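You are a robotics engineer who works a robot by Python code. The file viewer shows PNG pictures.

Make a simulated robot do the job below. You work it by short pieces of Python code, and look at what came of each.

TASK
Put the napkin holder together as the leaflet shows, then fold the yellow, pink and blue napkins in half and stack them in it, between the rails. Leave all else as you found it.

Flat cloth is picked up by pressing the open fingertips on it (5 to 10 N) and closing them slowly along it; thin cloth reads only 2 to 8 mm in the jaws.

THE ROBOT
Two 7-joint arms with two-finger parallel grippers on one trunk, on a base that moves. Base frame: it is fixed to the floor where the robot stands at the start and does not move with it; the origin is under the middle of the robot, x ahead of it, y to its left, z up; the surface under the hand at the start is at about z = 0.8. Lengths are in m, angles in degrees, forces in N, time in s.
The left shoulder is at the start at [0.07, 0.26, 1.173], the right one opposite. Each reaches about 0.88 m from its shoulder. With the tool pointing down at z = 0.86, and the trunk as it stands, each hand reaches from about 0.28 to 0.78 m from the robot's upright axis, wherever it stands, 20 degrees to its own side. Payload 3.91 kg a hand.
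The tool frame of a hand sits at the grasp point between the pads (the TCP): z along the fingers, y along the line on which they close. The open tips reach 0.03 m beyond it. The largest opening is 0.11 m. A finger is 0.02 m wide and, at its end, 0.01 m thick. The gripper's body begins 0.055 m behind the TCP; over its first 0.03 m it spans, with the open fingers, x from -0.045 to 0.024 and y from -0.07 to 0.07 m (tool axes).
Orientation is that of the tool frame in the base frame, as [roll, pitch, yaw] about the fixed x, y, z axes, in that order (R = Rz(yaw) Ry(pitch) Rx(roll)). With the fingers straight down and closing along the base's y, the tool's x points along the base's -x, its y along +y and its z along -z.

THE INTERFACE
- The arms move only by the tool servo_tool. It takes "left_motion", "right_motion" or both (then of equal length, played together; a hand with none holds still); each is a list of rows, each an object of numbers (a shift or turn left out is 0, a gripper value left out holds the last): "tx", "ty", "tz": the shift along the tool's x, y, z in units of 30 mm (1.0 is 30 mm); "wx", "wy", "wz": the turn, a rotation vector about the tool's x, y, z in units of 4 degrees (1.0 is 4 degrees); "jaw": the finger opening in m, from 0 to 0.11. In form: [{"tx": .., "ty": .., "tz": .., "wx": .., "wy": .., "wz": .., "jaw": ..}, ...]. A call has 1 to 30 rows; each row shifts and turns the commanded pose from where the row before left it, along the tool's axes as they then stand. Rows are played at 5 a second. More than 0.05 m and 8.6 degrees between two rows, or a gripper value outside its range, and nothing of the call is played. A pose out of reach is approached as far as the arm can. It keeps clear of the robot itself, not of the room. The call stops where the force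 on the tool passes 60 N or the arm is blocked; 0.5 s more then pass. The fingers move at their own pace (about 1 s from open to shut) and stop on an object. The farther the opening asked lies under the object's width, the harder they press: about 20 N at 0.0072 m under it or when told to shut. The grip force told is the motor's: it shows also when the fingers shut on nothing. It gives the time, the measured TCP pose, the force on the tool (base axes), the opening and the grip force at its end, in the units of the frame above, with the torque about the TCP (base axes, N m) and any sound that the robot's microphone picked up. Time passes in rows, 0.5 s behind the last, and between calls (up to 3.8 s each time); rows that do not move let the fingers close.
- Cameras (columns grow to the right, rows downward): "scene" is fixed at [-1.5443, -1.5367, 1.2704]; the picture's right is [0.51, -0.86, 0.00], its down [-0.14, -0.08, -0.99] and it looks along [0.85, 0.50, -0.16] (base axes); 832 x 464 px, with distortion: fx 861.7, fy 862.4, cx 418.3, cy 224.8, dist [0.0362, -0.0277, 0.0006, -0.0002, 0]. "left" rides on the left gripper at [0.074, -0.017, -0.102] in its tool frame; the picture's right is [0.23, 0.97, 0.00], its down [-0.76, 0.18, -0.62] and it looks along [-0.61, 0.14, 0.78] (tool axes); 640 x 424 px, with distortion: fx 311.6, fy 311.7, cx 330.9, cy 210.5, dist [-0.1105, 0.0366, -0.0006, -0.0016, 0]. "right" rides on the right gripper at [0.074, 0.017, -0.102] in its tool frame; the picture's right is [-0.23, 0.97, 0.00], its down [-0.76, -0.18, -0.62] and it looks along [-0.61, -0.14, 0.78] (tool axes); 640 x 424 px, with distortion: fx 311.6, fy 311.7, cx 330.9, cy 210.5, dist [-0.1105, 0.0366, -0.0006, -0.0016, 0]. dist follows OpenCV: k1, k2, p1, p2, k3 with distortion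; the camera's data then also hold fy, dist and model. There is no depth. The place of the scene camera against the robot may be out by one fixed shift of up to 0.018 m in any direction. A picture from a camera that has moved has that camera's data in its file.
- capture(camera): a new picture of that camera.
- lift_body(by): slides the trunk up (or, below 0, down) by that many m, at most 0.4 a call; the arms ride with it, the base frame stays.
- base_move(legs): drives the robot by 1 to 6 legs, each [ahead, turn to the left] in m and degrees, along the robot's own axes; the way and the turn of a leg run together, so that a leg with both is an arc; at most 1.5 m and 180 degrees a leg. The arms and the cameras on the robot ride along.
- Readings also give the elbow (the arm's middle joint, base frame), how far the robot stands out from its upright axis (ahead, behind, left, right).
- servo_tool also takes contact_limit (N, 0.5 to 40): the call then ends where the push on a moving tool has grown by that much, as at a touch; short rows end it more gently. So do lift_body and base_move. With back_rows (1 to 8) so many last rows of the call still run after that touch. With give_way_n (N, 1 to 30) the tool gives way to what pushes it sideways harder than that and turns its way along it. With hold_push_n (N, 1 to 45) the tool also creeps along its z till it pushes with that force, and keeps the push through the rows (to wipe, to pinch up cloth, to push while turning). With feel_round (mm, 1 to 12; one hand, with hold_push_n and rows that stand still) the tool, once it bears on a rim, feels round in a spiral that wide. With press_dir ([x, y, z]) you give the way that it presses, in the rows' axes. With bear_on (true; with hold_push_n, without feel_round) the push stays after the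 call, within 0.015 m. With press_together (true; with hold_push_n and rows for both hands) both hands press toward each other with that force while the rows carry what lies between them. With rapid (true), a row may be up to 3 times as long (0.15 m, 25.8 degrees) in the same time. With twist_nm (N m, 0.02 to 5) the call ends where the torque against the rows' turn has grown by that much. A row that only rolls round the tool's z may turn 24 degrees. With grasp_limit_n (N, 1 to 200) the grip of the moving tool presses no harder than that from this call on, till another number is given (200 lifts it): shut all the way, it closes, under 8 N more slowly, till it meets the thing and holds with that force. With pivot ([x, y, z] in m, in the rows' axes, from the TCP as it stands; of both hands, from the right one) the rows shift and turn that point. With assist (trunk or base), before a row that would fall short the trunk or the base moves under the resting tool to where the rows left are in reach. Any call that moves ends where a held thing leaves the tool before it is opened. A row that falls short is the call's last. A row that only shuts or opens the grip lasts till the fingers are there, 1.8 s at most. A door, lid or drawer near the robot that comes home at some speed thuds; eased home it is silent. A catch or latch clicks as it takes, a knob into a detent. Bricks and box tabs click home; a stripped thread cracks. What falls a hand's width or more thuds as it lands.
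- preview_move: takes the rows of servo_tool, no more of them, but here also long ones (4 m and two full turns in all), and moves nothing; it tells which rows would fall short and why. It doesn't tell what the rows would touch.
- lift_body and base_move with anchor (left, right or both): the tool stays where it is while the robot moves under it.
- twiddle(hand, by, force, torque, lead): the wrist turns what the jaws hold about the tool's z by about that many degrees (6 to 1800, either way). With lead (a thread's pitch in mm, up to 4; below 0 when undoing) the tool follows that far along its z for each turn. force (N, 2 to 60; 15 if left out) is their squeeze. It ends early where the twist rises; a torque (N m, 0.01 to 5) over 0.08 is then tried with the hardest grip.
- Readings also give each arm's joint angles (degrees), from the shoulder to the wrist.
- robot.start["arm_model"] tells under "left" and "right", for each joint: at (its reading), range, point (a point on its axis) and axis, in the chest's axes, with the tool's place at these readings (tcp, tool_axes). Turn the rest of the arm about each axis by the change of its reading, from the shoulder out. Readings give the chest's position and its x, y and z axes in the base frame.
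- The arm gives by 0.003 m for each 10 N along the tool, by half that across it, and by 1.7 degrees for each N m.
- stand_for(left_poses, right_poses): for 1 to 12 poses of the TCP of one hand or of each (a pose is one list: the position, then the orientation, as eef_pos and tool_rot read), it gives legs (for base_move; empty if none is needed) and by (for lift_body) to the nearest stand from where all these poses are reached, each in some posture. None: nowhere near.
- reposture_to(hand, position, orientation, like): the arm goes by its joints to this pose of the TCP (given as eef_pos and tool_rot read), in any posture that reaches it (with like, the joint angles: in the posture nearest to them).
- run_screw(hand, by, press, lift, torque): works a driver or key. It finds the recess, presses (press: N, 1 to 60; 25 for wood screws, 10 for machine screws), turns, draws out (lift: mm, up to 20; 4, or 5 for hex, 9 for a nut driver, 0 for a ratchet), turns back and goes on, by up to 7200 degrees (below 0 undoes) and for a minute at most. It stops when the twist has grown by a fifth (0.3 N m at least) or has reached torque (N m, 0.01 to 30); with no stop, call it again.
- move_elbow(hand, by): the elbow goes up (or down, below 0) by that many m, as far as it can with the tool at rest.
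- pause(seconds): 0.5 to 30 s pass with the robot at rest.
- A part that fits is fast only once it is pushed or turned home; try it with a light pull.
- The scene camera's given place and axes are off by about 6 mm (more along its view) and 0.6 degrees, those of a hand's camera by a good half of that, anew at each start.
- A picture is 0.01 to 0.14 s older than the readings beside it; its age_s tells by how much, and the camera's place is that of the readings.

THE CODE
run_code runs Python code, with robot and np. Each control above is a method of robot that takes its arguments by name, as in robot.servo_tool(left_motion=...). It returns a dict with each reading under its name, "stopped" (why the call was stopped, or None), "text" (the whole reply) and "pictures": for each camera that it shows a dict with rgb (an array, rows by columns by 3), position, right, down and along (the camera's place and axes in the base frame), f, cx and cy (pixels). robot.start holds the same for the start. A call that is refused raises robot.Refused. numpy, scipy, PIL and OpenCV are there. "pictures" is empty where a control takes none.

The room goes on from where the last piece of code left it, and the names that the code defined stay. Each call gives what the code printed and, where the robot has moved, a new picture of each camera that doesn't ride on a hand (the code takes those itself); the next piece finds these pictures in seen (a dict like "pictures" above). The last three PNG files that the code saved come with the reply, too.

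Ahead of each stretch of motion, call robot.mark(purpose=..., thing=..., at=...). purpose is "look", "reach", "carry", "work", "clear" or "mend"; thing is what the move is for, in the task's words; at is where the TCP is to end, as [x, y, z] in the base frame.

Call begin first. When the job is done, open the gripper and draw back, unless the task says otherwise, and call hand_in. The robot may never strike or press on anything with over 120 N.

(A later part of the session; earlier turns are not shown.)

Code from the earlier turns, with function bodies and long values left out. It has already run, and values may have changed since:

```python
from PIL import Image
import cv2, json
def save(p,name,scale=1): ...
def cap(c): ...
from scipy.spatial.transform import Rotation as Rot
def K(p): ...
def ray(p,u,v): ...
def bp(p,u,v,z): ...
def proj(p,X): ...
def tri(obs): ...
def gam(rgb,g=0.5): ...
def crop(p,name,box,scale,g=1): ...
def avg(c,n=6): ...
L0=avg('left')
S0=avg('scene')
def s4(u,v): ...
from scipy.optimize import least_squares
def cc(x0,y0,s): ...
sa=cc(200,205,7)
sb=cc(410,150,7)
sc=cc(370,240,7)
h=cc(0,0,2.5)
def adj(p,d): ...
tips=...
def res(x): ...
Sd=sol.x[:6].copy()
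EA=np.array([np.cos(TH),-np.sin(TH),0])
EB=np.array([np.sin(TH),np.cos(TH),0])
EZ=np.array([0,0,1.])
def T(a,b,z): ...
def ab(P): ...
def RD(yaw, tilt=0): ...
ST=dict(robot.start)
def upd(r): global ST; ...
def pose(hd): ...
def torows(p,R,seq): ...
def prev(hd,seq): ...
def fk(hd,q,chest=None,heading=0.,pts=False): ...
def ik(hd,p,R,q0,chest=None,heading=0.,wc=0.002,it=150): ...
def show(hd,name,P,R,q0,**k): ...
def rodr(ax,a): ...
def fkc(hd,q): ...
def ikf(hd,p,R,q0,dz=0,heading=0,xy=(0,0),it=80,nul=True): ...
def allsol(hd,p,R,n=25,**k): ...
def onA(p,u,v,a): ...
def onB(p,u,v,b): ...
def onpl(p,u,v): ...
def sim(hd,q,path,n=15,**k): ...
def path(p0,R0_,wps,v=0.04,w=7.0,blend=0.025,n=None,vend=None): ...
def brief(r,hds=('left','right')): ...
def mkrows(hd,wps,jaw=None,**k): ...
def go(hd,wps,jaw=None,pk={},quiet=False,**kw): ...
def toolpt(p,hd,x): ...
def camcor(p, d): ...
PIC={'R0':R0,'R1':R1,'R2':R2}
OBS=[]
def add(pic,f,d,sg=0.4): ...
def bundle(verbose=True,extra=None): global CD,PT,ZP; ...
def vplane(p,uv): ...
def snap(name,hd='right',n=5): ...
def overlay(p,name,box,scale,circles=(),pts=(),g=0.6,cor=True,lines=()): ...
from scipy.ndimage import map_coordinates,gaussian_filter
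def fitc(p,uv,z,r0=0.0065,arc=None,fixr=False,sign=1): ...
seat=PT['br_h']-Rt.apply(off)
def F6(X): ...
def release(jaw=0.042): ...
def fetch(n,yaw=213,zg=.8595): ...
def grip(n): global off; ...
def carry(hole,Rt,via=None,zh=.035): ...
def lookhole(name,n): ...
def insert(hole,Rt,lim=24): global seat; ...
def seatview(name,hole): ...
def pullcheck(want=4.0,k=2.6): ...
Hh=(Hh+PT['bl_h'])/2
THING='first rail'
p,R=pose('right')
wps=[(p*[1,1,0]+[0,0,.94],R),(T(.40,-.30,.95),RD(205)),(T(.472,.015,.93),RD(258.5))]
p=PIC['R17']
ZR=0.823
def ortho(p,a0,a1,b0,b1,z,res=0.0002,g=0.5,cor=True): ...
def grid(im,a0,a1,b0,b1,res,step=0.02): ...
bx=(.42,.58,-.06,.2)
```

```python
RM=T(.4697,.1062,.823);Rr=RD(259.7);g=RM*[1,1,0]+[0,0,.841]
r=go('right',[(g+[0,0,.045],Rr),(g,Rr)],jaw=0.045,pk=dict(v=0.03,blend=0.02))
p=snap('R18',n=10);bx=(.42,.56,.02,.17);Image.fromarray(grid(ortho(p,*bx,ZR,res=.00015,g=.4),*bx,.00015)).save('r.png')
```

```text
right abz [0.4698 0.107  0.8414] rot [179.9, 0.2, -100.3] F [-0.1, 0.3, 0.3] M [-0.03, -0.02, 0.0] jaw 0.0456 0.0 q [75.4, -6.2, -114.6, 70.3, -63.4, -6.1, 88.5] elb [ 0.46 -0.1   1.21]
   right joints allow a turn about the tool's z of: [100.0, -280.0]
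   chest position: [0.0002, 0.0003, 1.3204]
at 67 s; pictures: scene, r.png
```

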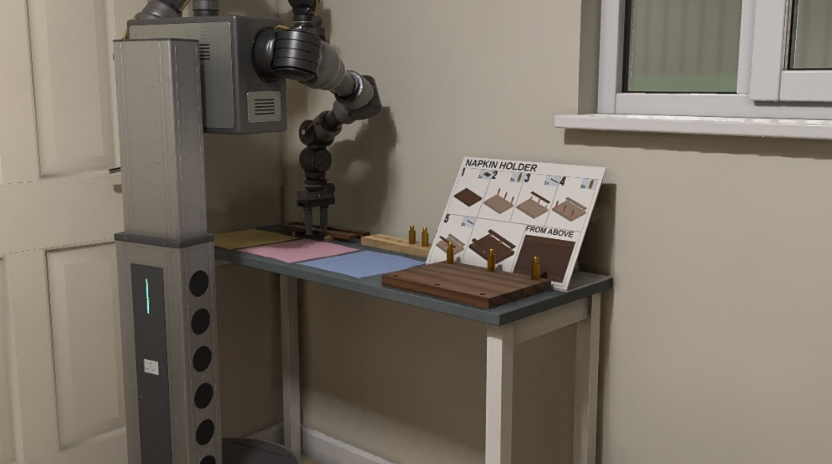

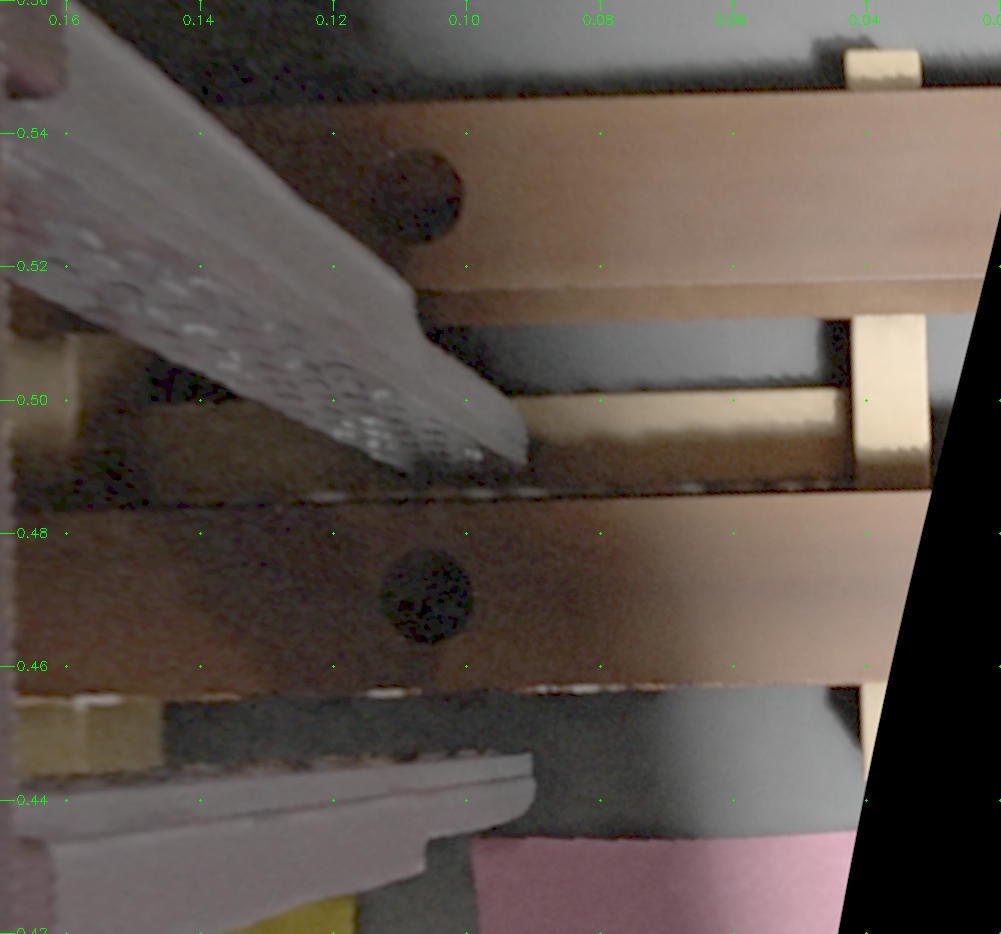

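```python
r=upd(robot.servo_tool(right_motion=[{'jaw':0.0}]));brief(r,('right',))
p=snap('R19',n=10);bx=(.42,.56,.02,.17);Image.fromarray(grid(ortho(p,*bx,ZR,res=.00015,g=.4),*bx,.00015)).save('r.png')
P,rad,px=fitc(p,proj(camcor(p,CD),T(.4705,.106,.823))[0],ZR,r0=.0068,fixr=True);print(ab(P).round(4))
Pq,Q=pose('right');offr=Q.inv().apply(P-Pq);print('hole in tool',offr.round(4))
```

```text
right abz [0.4694 0.1067 0.8421] rot [179.9, 0.3, -100.3] F [0.1, 0.7, 1.1] M [-0.03, 0.0, 0.01] jaw 0.0275 20.0 q [75.5, -6.1, -114.5, 70.6, -63.5, -6.1, 88.6] elb [ 0.46 -0.1   1.22]
   right joints allow a turn about the tool's z of: [100.0, -280.0]
   chest position: [0.0002, 0.0001, 1.3204]
[0.4696 0.1062 0.823 ]
hole in tool [ 0.0006 -0.0002  0.0191]
at 68 s; pictures: scene, r.png
```

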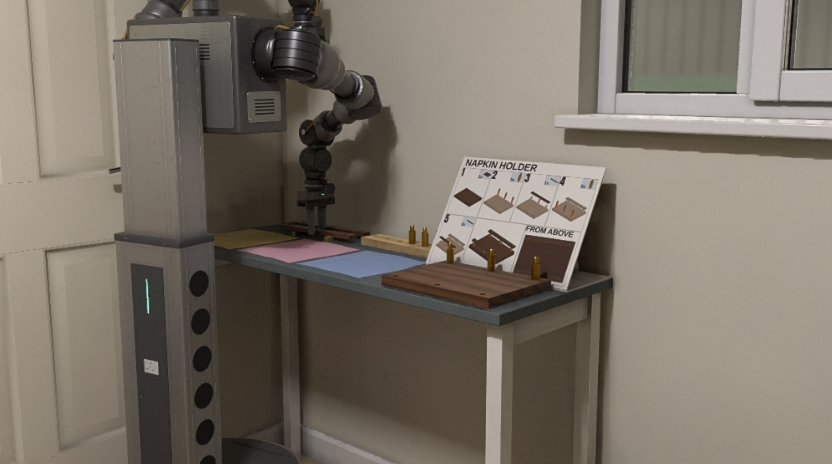

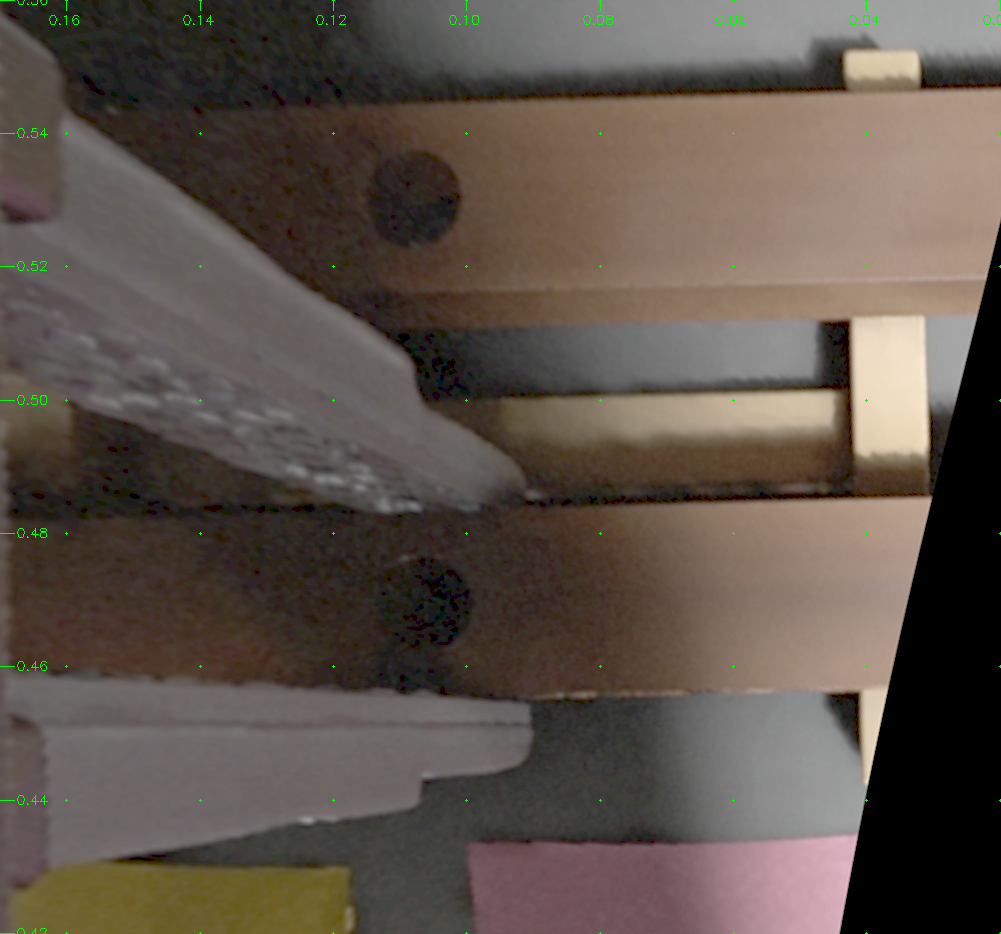

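```python
BM=T(.368,-.6226,.8238);ZS=.8238+.0355
Rt=Rot.from_euler('xyz',[180,0.3,258.1],degrees=True)
rseat=BM*[1,1,0]+[0,0,ZS+.0105]-Rt.apply(offr);print('seat',ab(rseat).round(4))
robot.mark(purpose='carry',thing=THING,at=list(rseat))
p,R=pose('right')
wps=[(p+[0,0,.09],R),(T(.395,-.13,.94),R),(T(.39,-.36,.94),Rt),(rseat*[1,1,0]+[0,0,.945],Rt),(rseat+[0,0,.026],Rt)]
t=prev('right',wps);print(t)
if 'every row' in t:
    r=go('right',wps,pk=dict(blend=0.03,v=0.037))
    p=snap('R20',n=10);Pq,Q=pose('right');zt=(Pq+Q.apply(offr))[2]
    bx=(.32,.42,-.71,-.55);Image.fromarray(grid(ortho(p,*bx,zt,res=.00015,g=.5),*bx,.00015)).save('r.png')
    S=avg('scene');crop(S,'s.png',(430,215,570,295),11,0.8)
```

```text
seat [ 0.3678 -0.6221  0.8889]
every row is in reach
right abz [ 0.3702 -0.6234  0.9156] rot [-179.7, 0.0, -101.6] F [0.0, 0.2, 0.0] M [-0.02, -0.01, 0.0] jaw 0.0275 19.9 q [89.1, 98.1, -120.8, 92.8, -58.0, -1.4, 5.9] elb [ 0.17 -0.62  1.31]
   right joints allow a turn about the tool's z of: [170.0, -180.0]
   chest position: [0.0001, -0.0003, 1.3211]
at 73 s; pictures: scene, r.png, s.png
```

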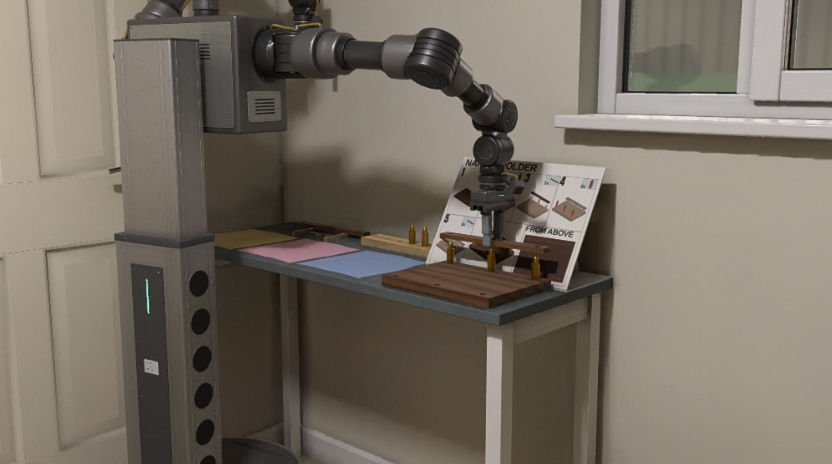

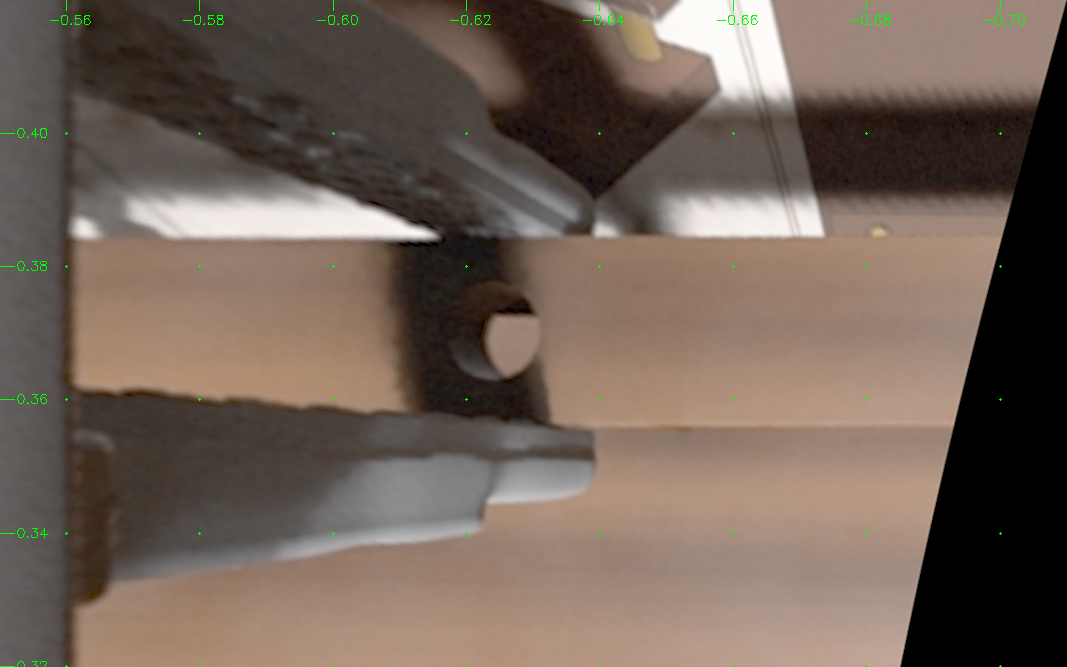

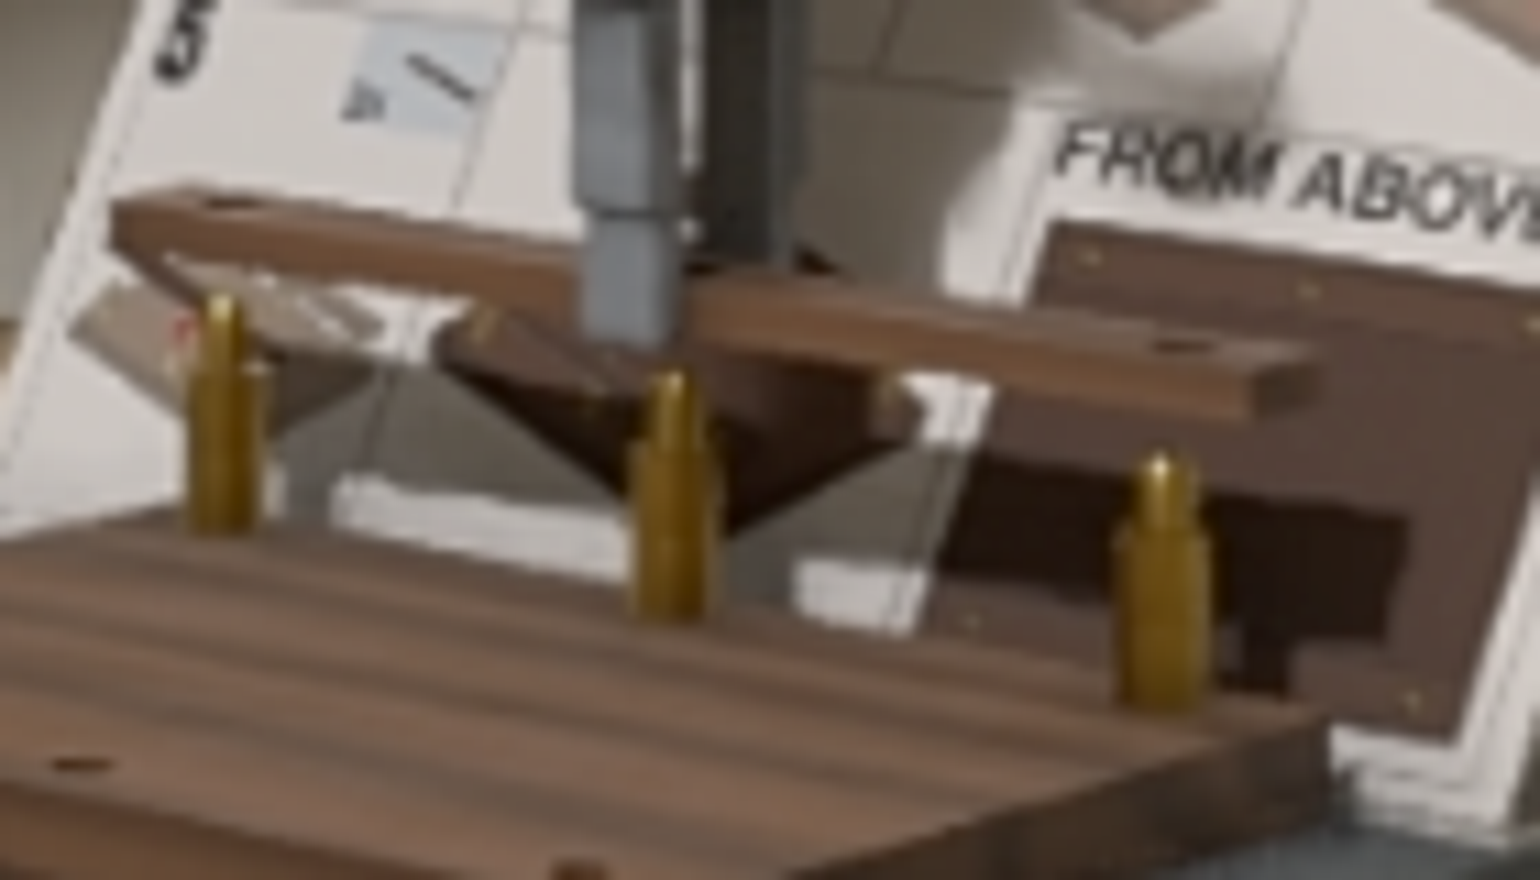

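```python
def edgefit(p,z,a0,brs,half=.003,res=.0001):
    out=[]
    for b0,b1 in brs:
        im=ortho(p,a0-half,a0+half,b0,b1,z,res=res,g=1).astype(float).mean(2);im=gaussian_filter(np.log(im+8),(2,15))
        gy=np.abs(np.gradient(im,axis=0))
        for j in range(10,im.shape[1]-10,30):
            i=gy[3:-3,j].argmax()+3;w=gy[max(i-3,0):i+4,j];ii=(np.arange(max(i-3,0),max(i-3,0)+len(w))*w).sum()/w.sum();out.append((b1-j*res,a0+half-ii*res))
    o=np.array(out);k=np.polyfit(o[:,0],o[:,1],1)
    for _ in range(3):
        e=o[:,1]-np.polyval(k,o[:,0]);m=np.abs(e)<max(2*np.median(np.abs(e)),5e-5);k=np.polyfit(o[m,0],o[m,1],1)
    return k,e[m].std()
p=PIC['R20'];k,e=edgefit(p,zt,.3843,[(-.61,-.565),(-.69,-.645)]);print('slope',k[0],np.degrees(-k[0]),np.polyval(k,-.623),e)
k2,e=edgefit(PIC['R19'],ZR,.4845,[(.045,.085)]);print('at stand',np.degrees(-k2[0]))
cur=np.degrees(-k[0]);dy=np.clip(-0.47-cur,-.65,0)*0.85
yaw=ST['right_tool_rot'][2]+dy;print('yaw',yaw)
Rt=Rot.from_euler('xyz',[180,0.15,yaw],degrees=True)
rseat=T(.3682,-.6226,ZS+.0105)-Rt.apply(offr)
robot.mark(purpose='work',thing=THING,at=list(rseat))
r=go('right',[(rseat+[0,0,.019],Rt),(rseat,Rt)],pk=dict(v=0.004,blend=0.003),contact_limit=7)
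print('above seat',pose('right')[0][2]-rseat[2])
p=snap('R21',n=10);Pq,Q=pose('right');zt=(Pq+Q.apply(offr))[2]
bx=(.32,.42,-.71,-.55);Image.fromarray(grid(ortho(p,*bx,zt,res=.00015,g=.5),*bx,.00015)).save('r.png')
S=avg('scene');crop(S,'s.png',(430,215,570,295),11,0.8)
```

```text
slope -0.002786407779896109 0.1596494057904647 0.3843729704675537 7.075409568816798e-05
at stand 1.8504340746111692
yaw -102.13520199492189
STOPPED stopped in row 7 (right hand): the force on the tool changed by as much as was asked; the commanded pose now lies on the row's line, as far along as the tool got
right abz [ 0.3681 -0.6216  0.9002] rot [179.9, 0.1, -102.1] F [-0.3, 0.0, -1.8] M [-0.2, 0.02, 0.02] jaw 0.0275 20.2 q [87.3, 96.5, -123.3, 92.0, -54.1, -0.8, 7.3] elb [ 0.18 -0.62  1.3 ]
   right joints allow a turn about the tool's z of: [160.0, -180.0]
   chest position: [0.0002, -0.0006, 1.321]
   stopped in row 7 (right hand): the force on the tool changed by as much as was asked; the commanded pose now lies on the row's line, as far along as the tool got
above seat 0.011301747233859238
at 75 s; pictures: scene, r.png, s.png
```

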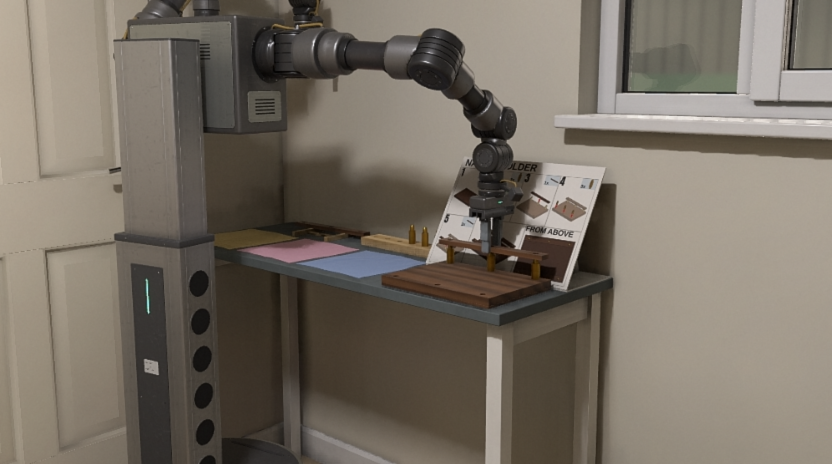

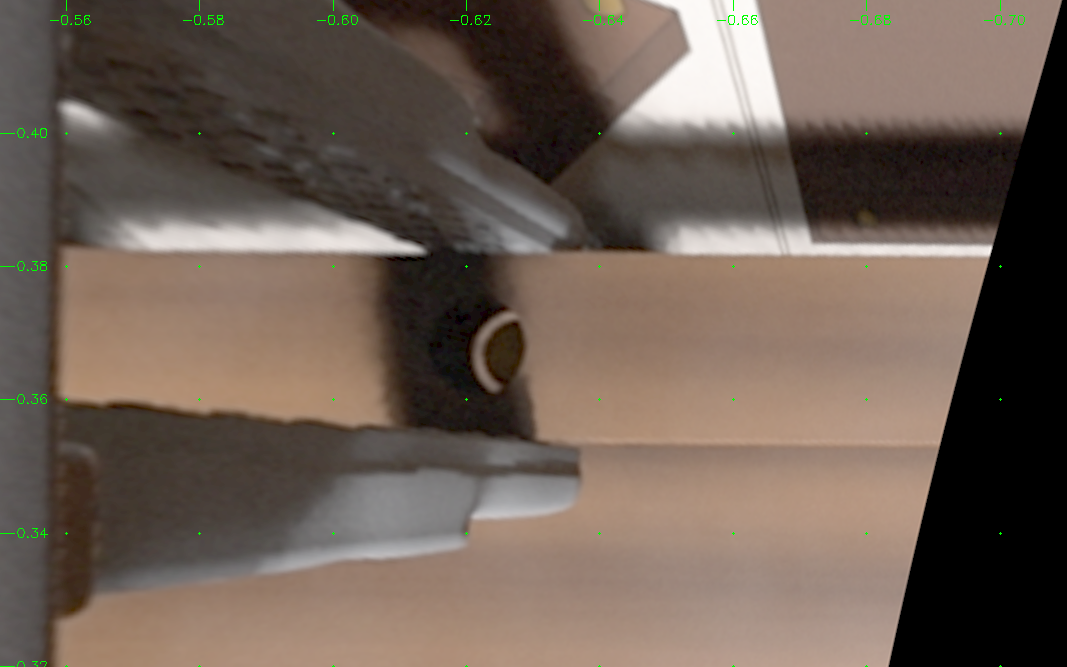

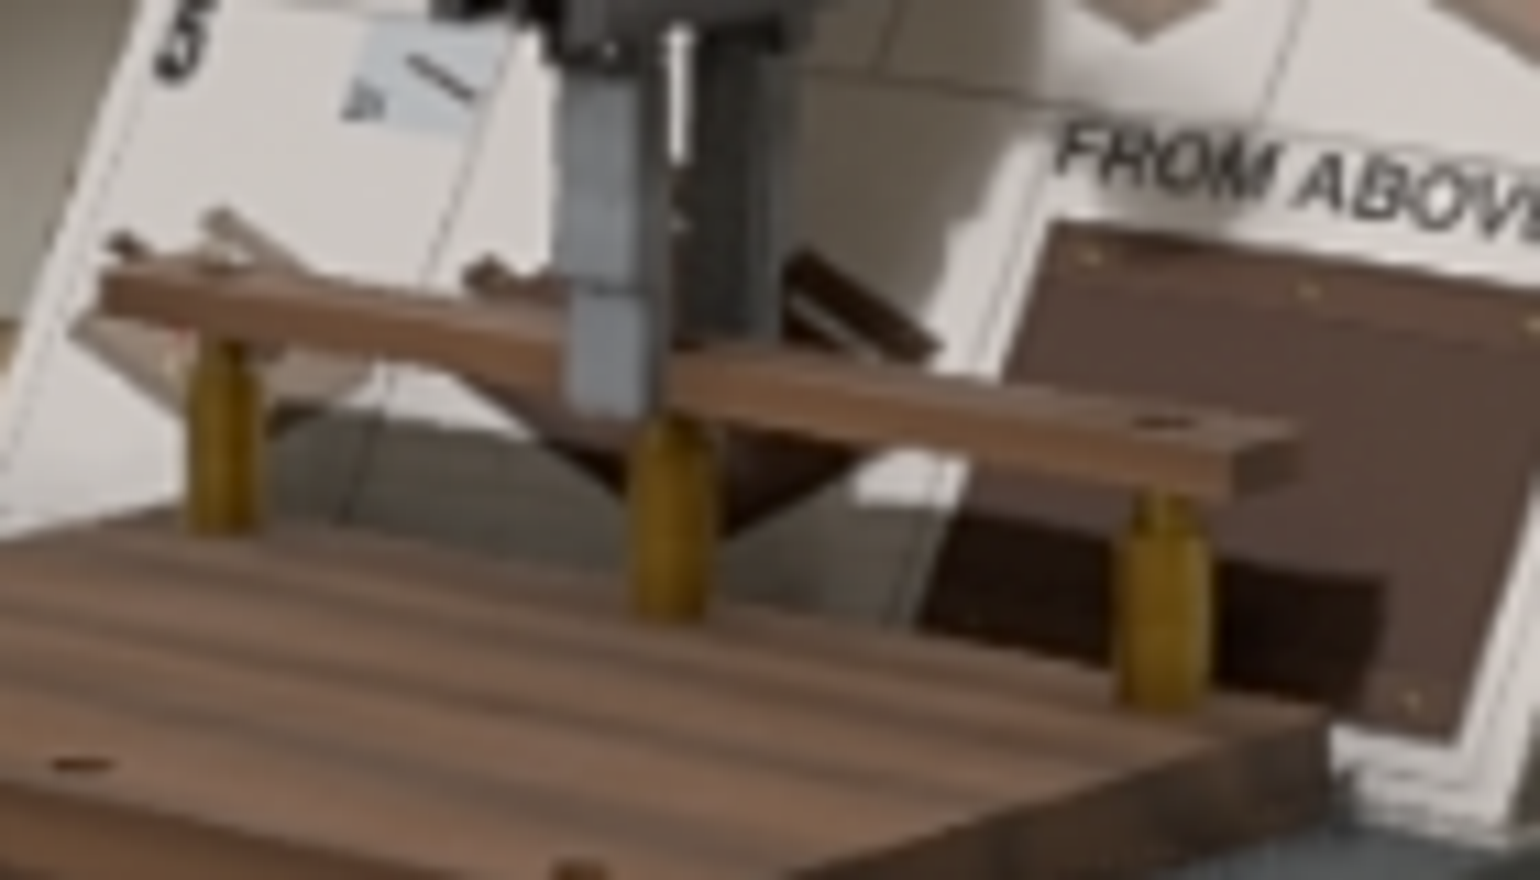

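```python
p,R=pose('right')
r=go('right',[(p*[1,1,0]+[0,0,rseat[2]-.011],R)],pk=dict(v=0.004),contact_limit=30)
print('above seat',pose('right')[0][2]-rseat[2])
p=snap('R22',n=10)
bx=(.32,.42,-.71,-.55);Image.fromarray(grid(ortho(p,*bx,ZS+.0105,res=.00015,g=.5),*bx,.00015)).save('r.png')
S=avg('scene');crop(S,'s.png',(430,215,570,295),11,0.8)
```

```text
right abz [ 0.3682 -0.6208  0.8849] rot [-179.9, 0.3, -102.1] F [-1.5, -2.0, 16.1] M [-0.06, 0.02, 0.04] jaw 0.0279 20.2 q [85.1, 94.4, -126.1, 90.3, -49.0, 0.5, 8.0] elb [ 0.19 -0.61  1.3 ]
   right joints allow a turn about the tool's z of: [160.0, -180.0]
   chest position: [-0.0009, 0.0016, 1.3212]
above seat -0.003998252766140742
at 77 s; pictures: scene, r.png, s.png
```

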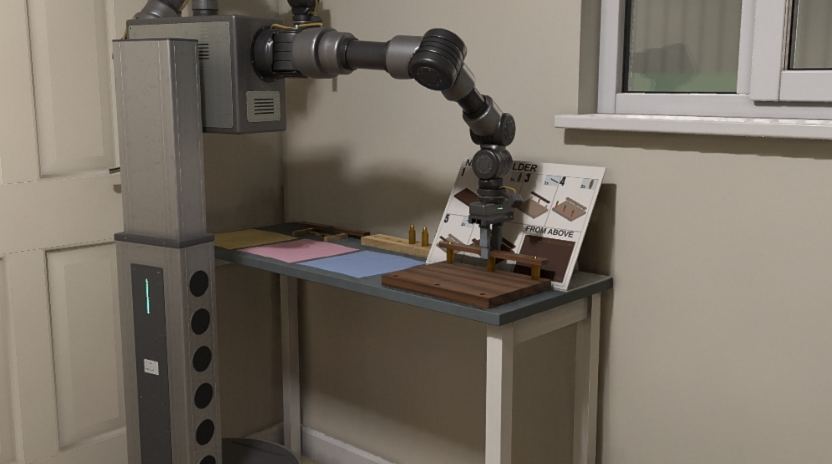

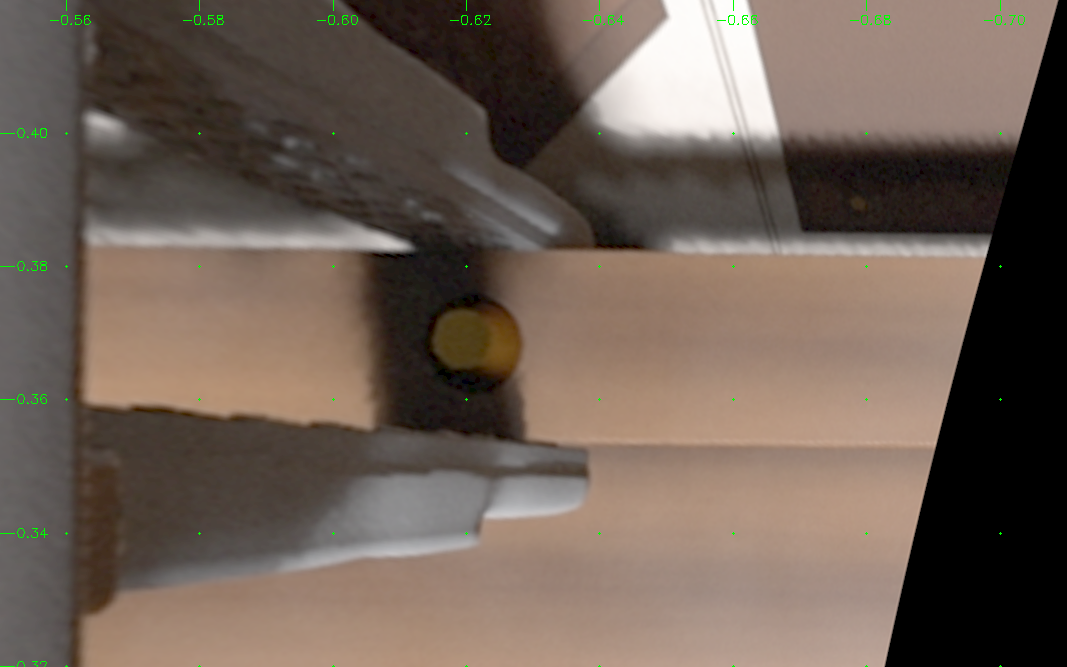

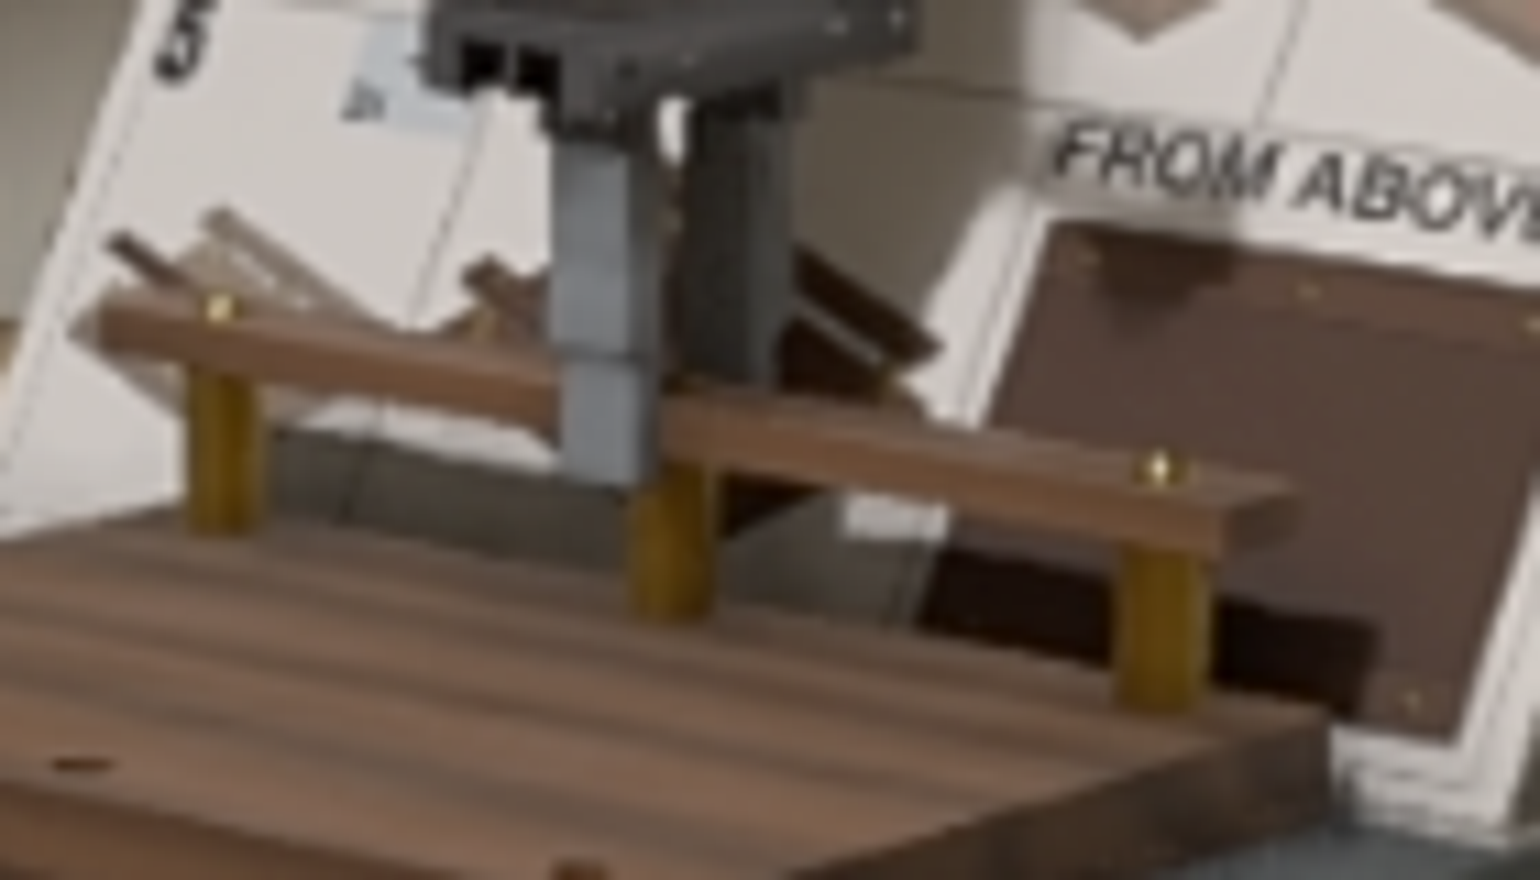

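```python
print(pullcheck(want=4.5))
S=avg('scene',10)
def sview(name,box,scale,S,pts=(),lines=(),dz=None):
    overlay(adj(S,Sd2),name,box,scale,pts=pts,lines=lines,cor=False,g=.8)
# refit the scene camera with the now known points
known=[(PT['E_t'],sa(1575,153)),(PT['D_t'],sa(1485,140)),(PT['C_t'],sa(1397,128)),(PT['B_t'],sa(1313,114)),(PT['A_t'],sa(1232,100)),
(PT['br_h'],sc(1155,272)),(PT['bm_h'],sc(846,213)),(PT['bl_h'],sc(561,160)),(PT['r2a'],sa(1025,206)),(PT['r1a'],sa(1122,187)),(T(.47,.106,.823),sa(817,170)),(T(.467,.231,.823),sa(622,132)),(PT['blue'],sa(1160,317)),(PT['pink'],sa(1113,312)),(PT['l1'],sb(470,470)),(PT['l3'],sb(700,497))]+tips
f=lambda d:np.r_[np.concatenate([(proj(adj(S0,d),P)[0]-uv)/.4 for P,uv in known]),d[:3]/.012,d[3:]/.007]
s=least_squares(f,Sd,loss='soft_l1',x_scale=.001);Sd2=s.x;print(Sd2.round(4),s.fun.round(1));S1=adj(S0,Sd2)
for n,uv in dict(fl=(180,252),fm=(470,311),fr=(787,379),bl=(561,160),bm=(846,213),br=(1155,272)).items(): print(n,ab(bp(S1,*sc(*uv),ZP['h'])).round(4))
L=lambda a,z:(T(a+.0012,-.4726,z),T(a-.0012,-.7726,z))
sview('s.png',(430,230,560,290),13,S,lines=[L(.3542,ZS),L(.3542,ZS+.0105),L(.3822,ZS+.0105)],pts=[PT[n+'_h']+[0,0,.0502] for n in('bl','bm','br')])
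```

```text
right abz [ 0.3683 -0.6207  0.8858] rot [179.9, 0.2, -102.0] F [-0.1, 1.7, -2.4] M [-0.2, 0.04, 0.04] jaw 0.0275 19.9 q [85.2, 94.7, -125.4, 90.9, -49.8, 0.0, 8.0] elb [ 0.19 -0.61  1.3 ]
   right joints allow a turn about the tool's z of: [160.0, -180.0]
   chest position: [0.0003, -0.0005, 1.321]
rise 0.0009
False
[-0.0014 -0.0004 -0.0094 -0.0038  0.0022 -0.0025] [-0.1  1.7 -0.1  0.7  0.1 -0.5 -0.1 -0.8 -0.5 -0.9  0.4 -0.3 -0.  -0.1 -0.1 -0.2 -1.1 -0.8  1.  -0.7 -0.3 -0.1 -0.2  2.   0.5  1.7  1.   1.3 -0.4  2.4 -1.3  0.8  0.9
 -0.7 -0.1 -2.5  1.  -2.  -0.4  0.5 -0.1 -0.  -0.8 -0.5  0.3 -0.4]
fl [ 0.1745 -0.4995  0.8238]
fm [ 0.1761 -0.6222  0.8238]
fr [ 0.1744 -0.7479  0.8238]
bl [ 0.3674 -0.4988  0.8238]
bm [ 0.3669 -0.6231  0.8238]
br [ 0.3647 -0.7484  0.8238]
at 78 s; pictures: scene, s.png
```

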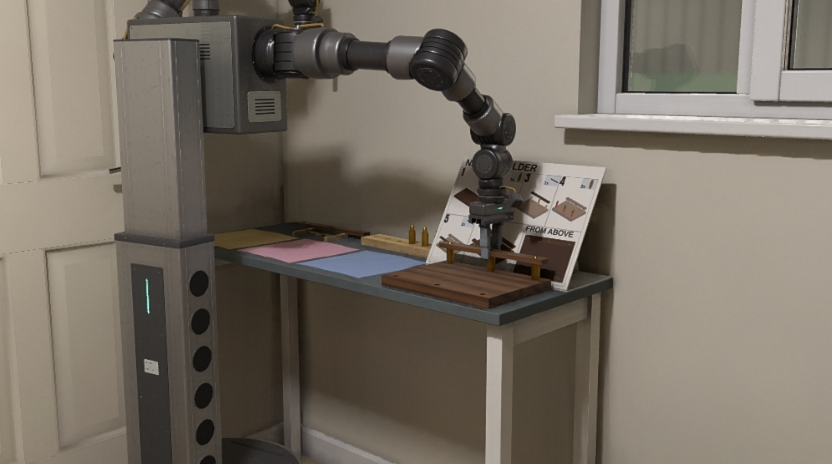

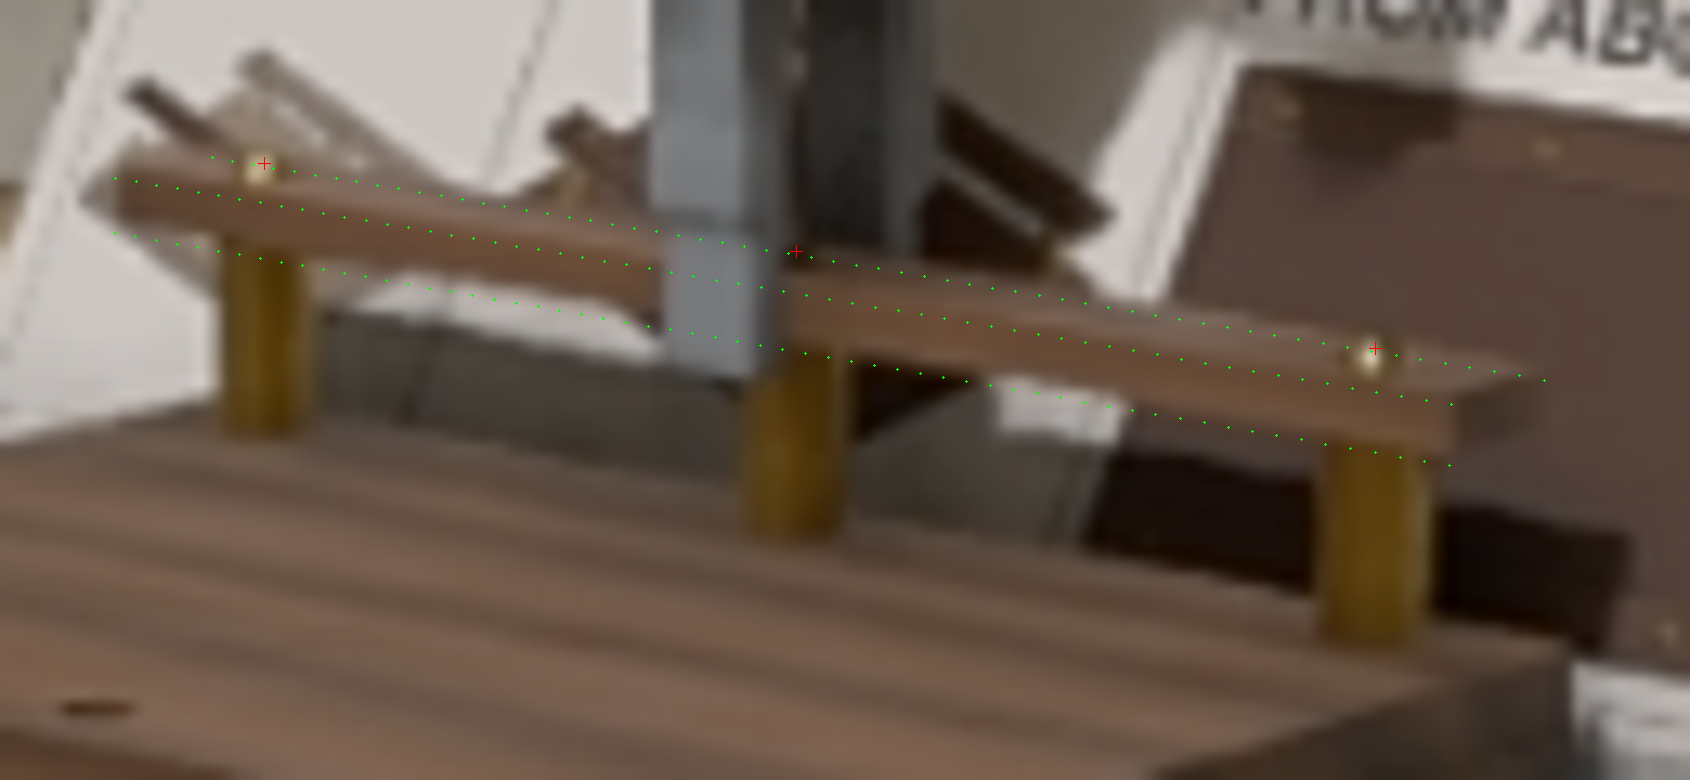

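```python
Rt=RD(258.0);c0=T(.3682,-.6226,0)
robot.mark(purpose='work',thing=THING,at=list(c0+[0,0,.9]))
r=upd(robot.servo_tool(right_motion=[{'jaw':0.037}]))
r=go('right',[(c0+[0,0,.912],Rt)],pk=dict(v=0.015))
r=upd(robot.servo_tool(right_motion=[{'jaw':0.015}]))
r=go('right',[(c0+[0,0,.884],Rt)],pk=dict(v=0.004),contact_limit=40)
p=snap('R23',n=10)
bx=(.32,.42,-.71,-.55);Image.fromarray(grid(ortho(p,*bx,ZS+.0105,res=.00015,g=.5),*bx,.00015)).save('r.png')
S=avg('scene',10);sview('s.png',(430,230,560,290),13,S,lines=[L(.3542,ZS),L(.3542,ZS+.0105),L(.3822,ZS+.0105)],pts=[PT[n+'_h']+[0,0,.0502] for n in('bl','bm','br')])
```

```text
right abz [ 0.3683 -0.6227  0.9122] rot [-180.0, 0.2, -102.0] F [0.0, 0.3, 0.3] M [-0.04, -0.01, -0.01] jaw 0.0377 0.1 q [86.8, 97.6, -119.9, 92.7, -57.0, -0.9, 6.7] elb [ 0.17 -0.62  1.31]
   right joints allow a turn about the tool's z of: [170.0, -180.0]
   chest position: [0.0001, -0.0003, 1.3211]
STOPPED stopped in row 9 (right hand): the force on the tool changed by as much as was asked; the commanded pose now lies on the row's line, as far along as the tool got
right abz [ 0.3698 -0.6238  0.9018] rot [179.8, 0.1, -102.0] F [-0.4, -1.4, 6.6] M [-0.12, 0.08, 0.02] jaw 0.0146 0.1 q [84.8, 95.9, -121.2, 90.9, -53.8, 0.1, 6.9] elb [ 0.18 -0.62  1.31]
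   right joints allow a turn about the tool's z of: [160.0, -180.0]
   chest position: [-0.001, 0.0016, 1.3208]
   stopped in row 9 (right hand): the force on the tool changed by as much as was asked; the commanded pose now lies on the row's line, as far along as the tool got
at 83 s; pictures: scene, r.png, s.png
```

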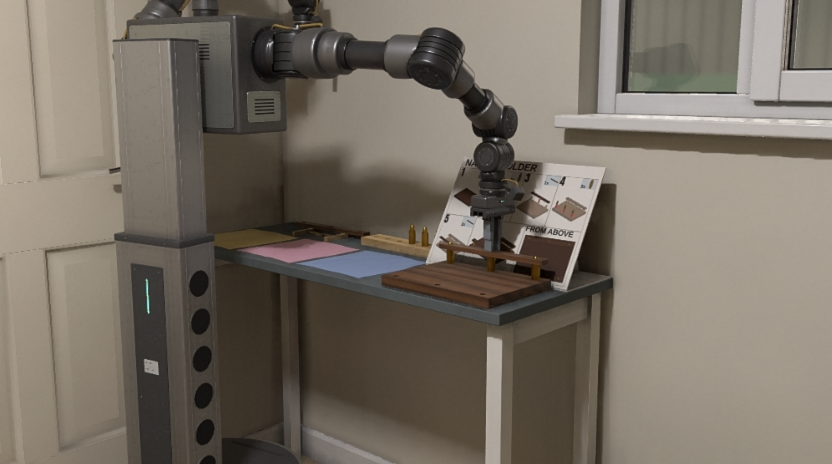

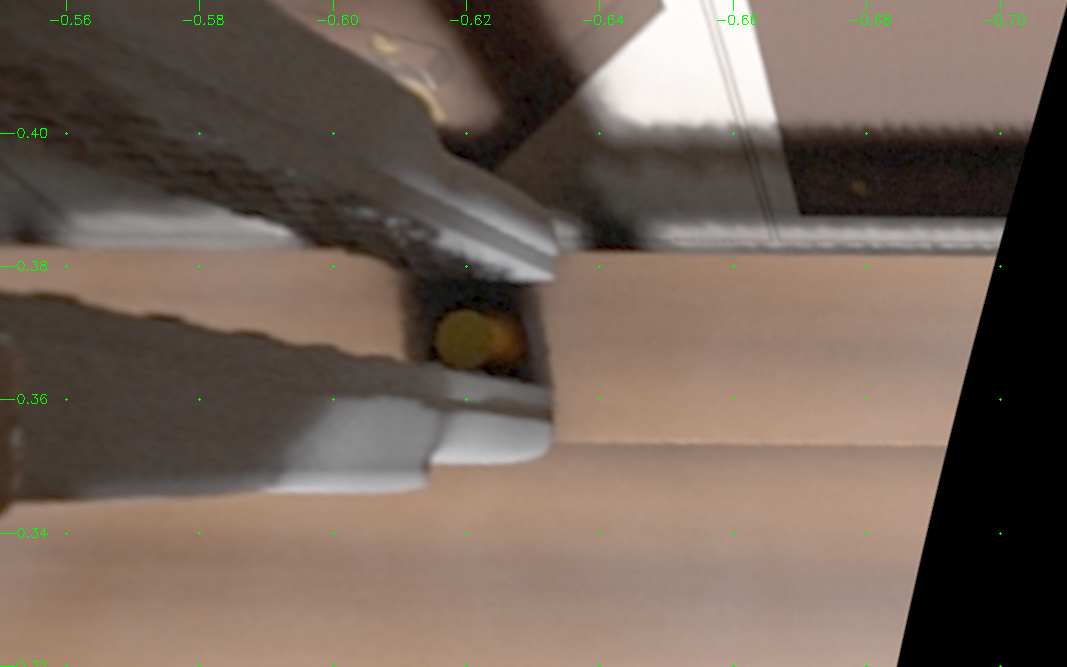

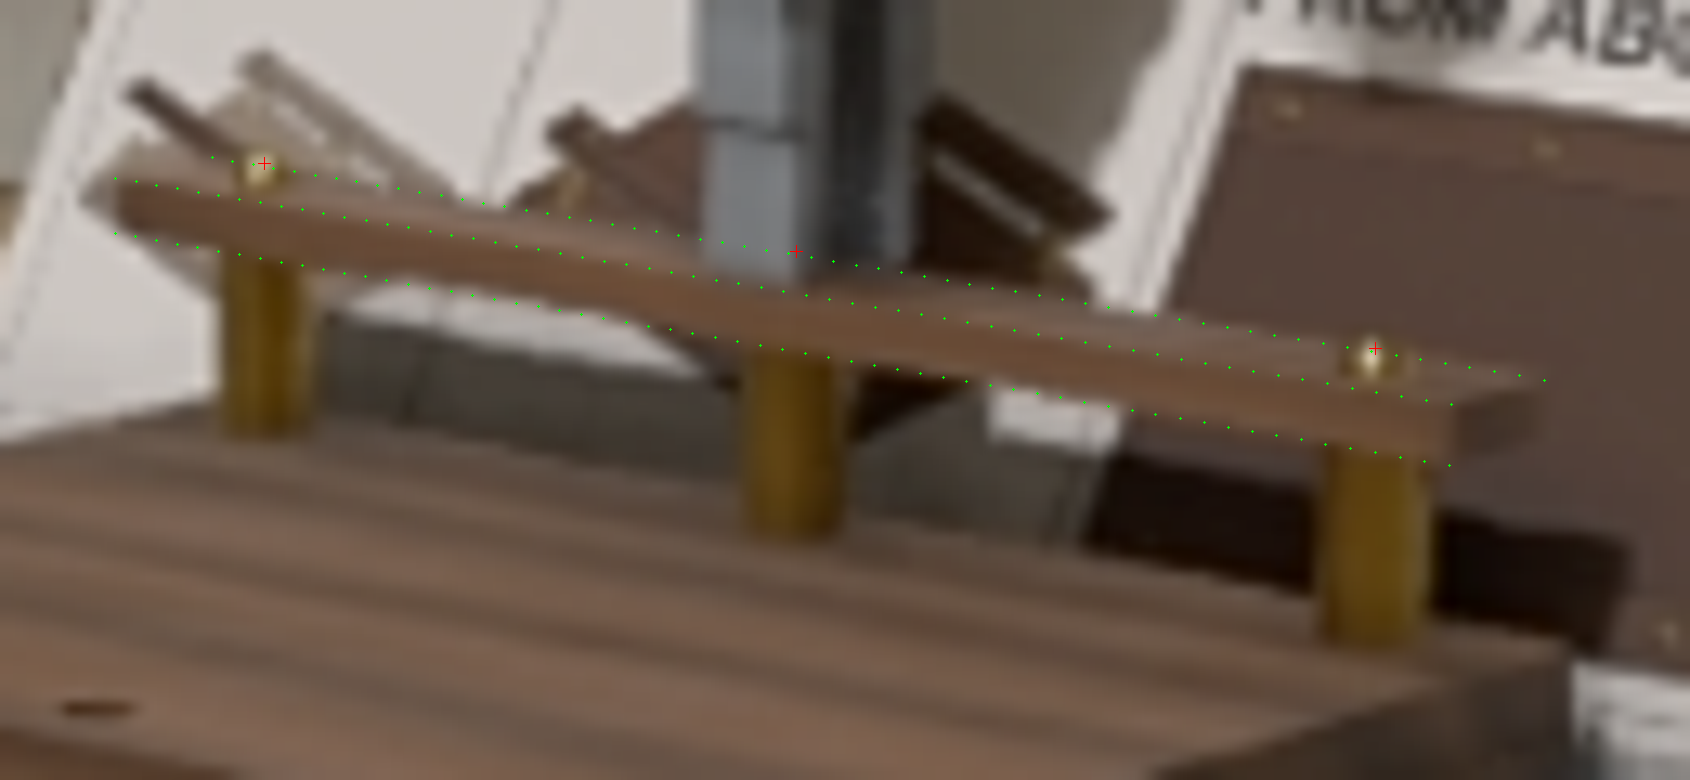

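```python
def regrip_pull(c0,Rt):
    robot.mark(purpose='work',thing=THING,at=list(c0+[0,0,.888]))
    r=upd(robot.servo_tool(right_motion=[{'tz':-0.17},{'jaw':0.038}]))
    r=go('right',[(c0+[0,0,.888],Rt)],pk=dict(v=0.012),contact_limit=8)
    if r['stopped']: return False
    r=upd(robot.servo_tool(right_motion=[{'jaw':0.0}]));brief(r,('right',))
    return pullcheck(want=5)
print(regrip_pull(c0,Rt))
S=avg('scene',10);sview('s.png',(430,230,560,290),13,S,lines=[L(.3542,ZS),L(.3542,ZS+.0105),L(.3822,ZS+.0105)],pts=[PT[n+'_h']+[0,0,.0502] for n in('bl','bm','br')])
```

```text
right abz [ 0.368  -0.6236  0.8879] rot [-179.6, 0.0, -102.1] F [0.1, 0.2, 0.5] M [-0.02, 0.01, 0.0] jaw 0.0377 0.0 q [83.0, 95.2, -123.2, 90.9, -49.4, 0.0, 7.6] elb [ 0.19 -0.61  1.3 ]
   right joints allow a turn about the tool's z of: [160.0, -180.0]
   chest position: [0.0002, -0.0002, 1.3211]
right abz [ 0.3676 -0.6231  0.8876] rot [-179.6, 0.0, -102.1] F [-0.1, 0.8, 0.7] M [-0.07, -0.02, -0.01] jaw 0.0275 20.0 q [83.0, 95.2, -123.3, 91.0, -49.3, 0.0, 7.7] elb [ 0.19 -0.61  1.3 ]
   right joints allow a turn about the tool's z of: [160.0, -180.0]
   chest position: [0.0001, -0.0002, 1.3211]
right abz [ 0.3679 -0.6232  0.889 ] rot [-179.6, -0.2, -101.9] F [-0.1, 2.3, -2.0] M [-0.16, 0.03, 0.05] jaw 0.0275 19.7 q [83.1, 95.3, -122.9, 91.3, -49.8, -0.4, 7.7] elb [ 0.19 -0.61  1.31]
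   right joints allow a turn about the tool's z of: [160.0, -180.0]
   chest position: [0.0003, -0.0004, 1.3211]
rise 0.0014
False
at 87 s; pictures: scene, s.png
```

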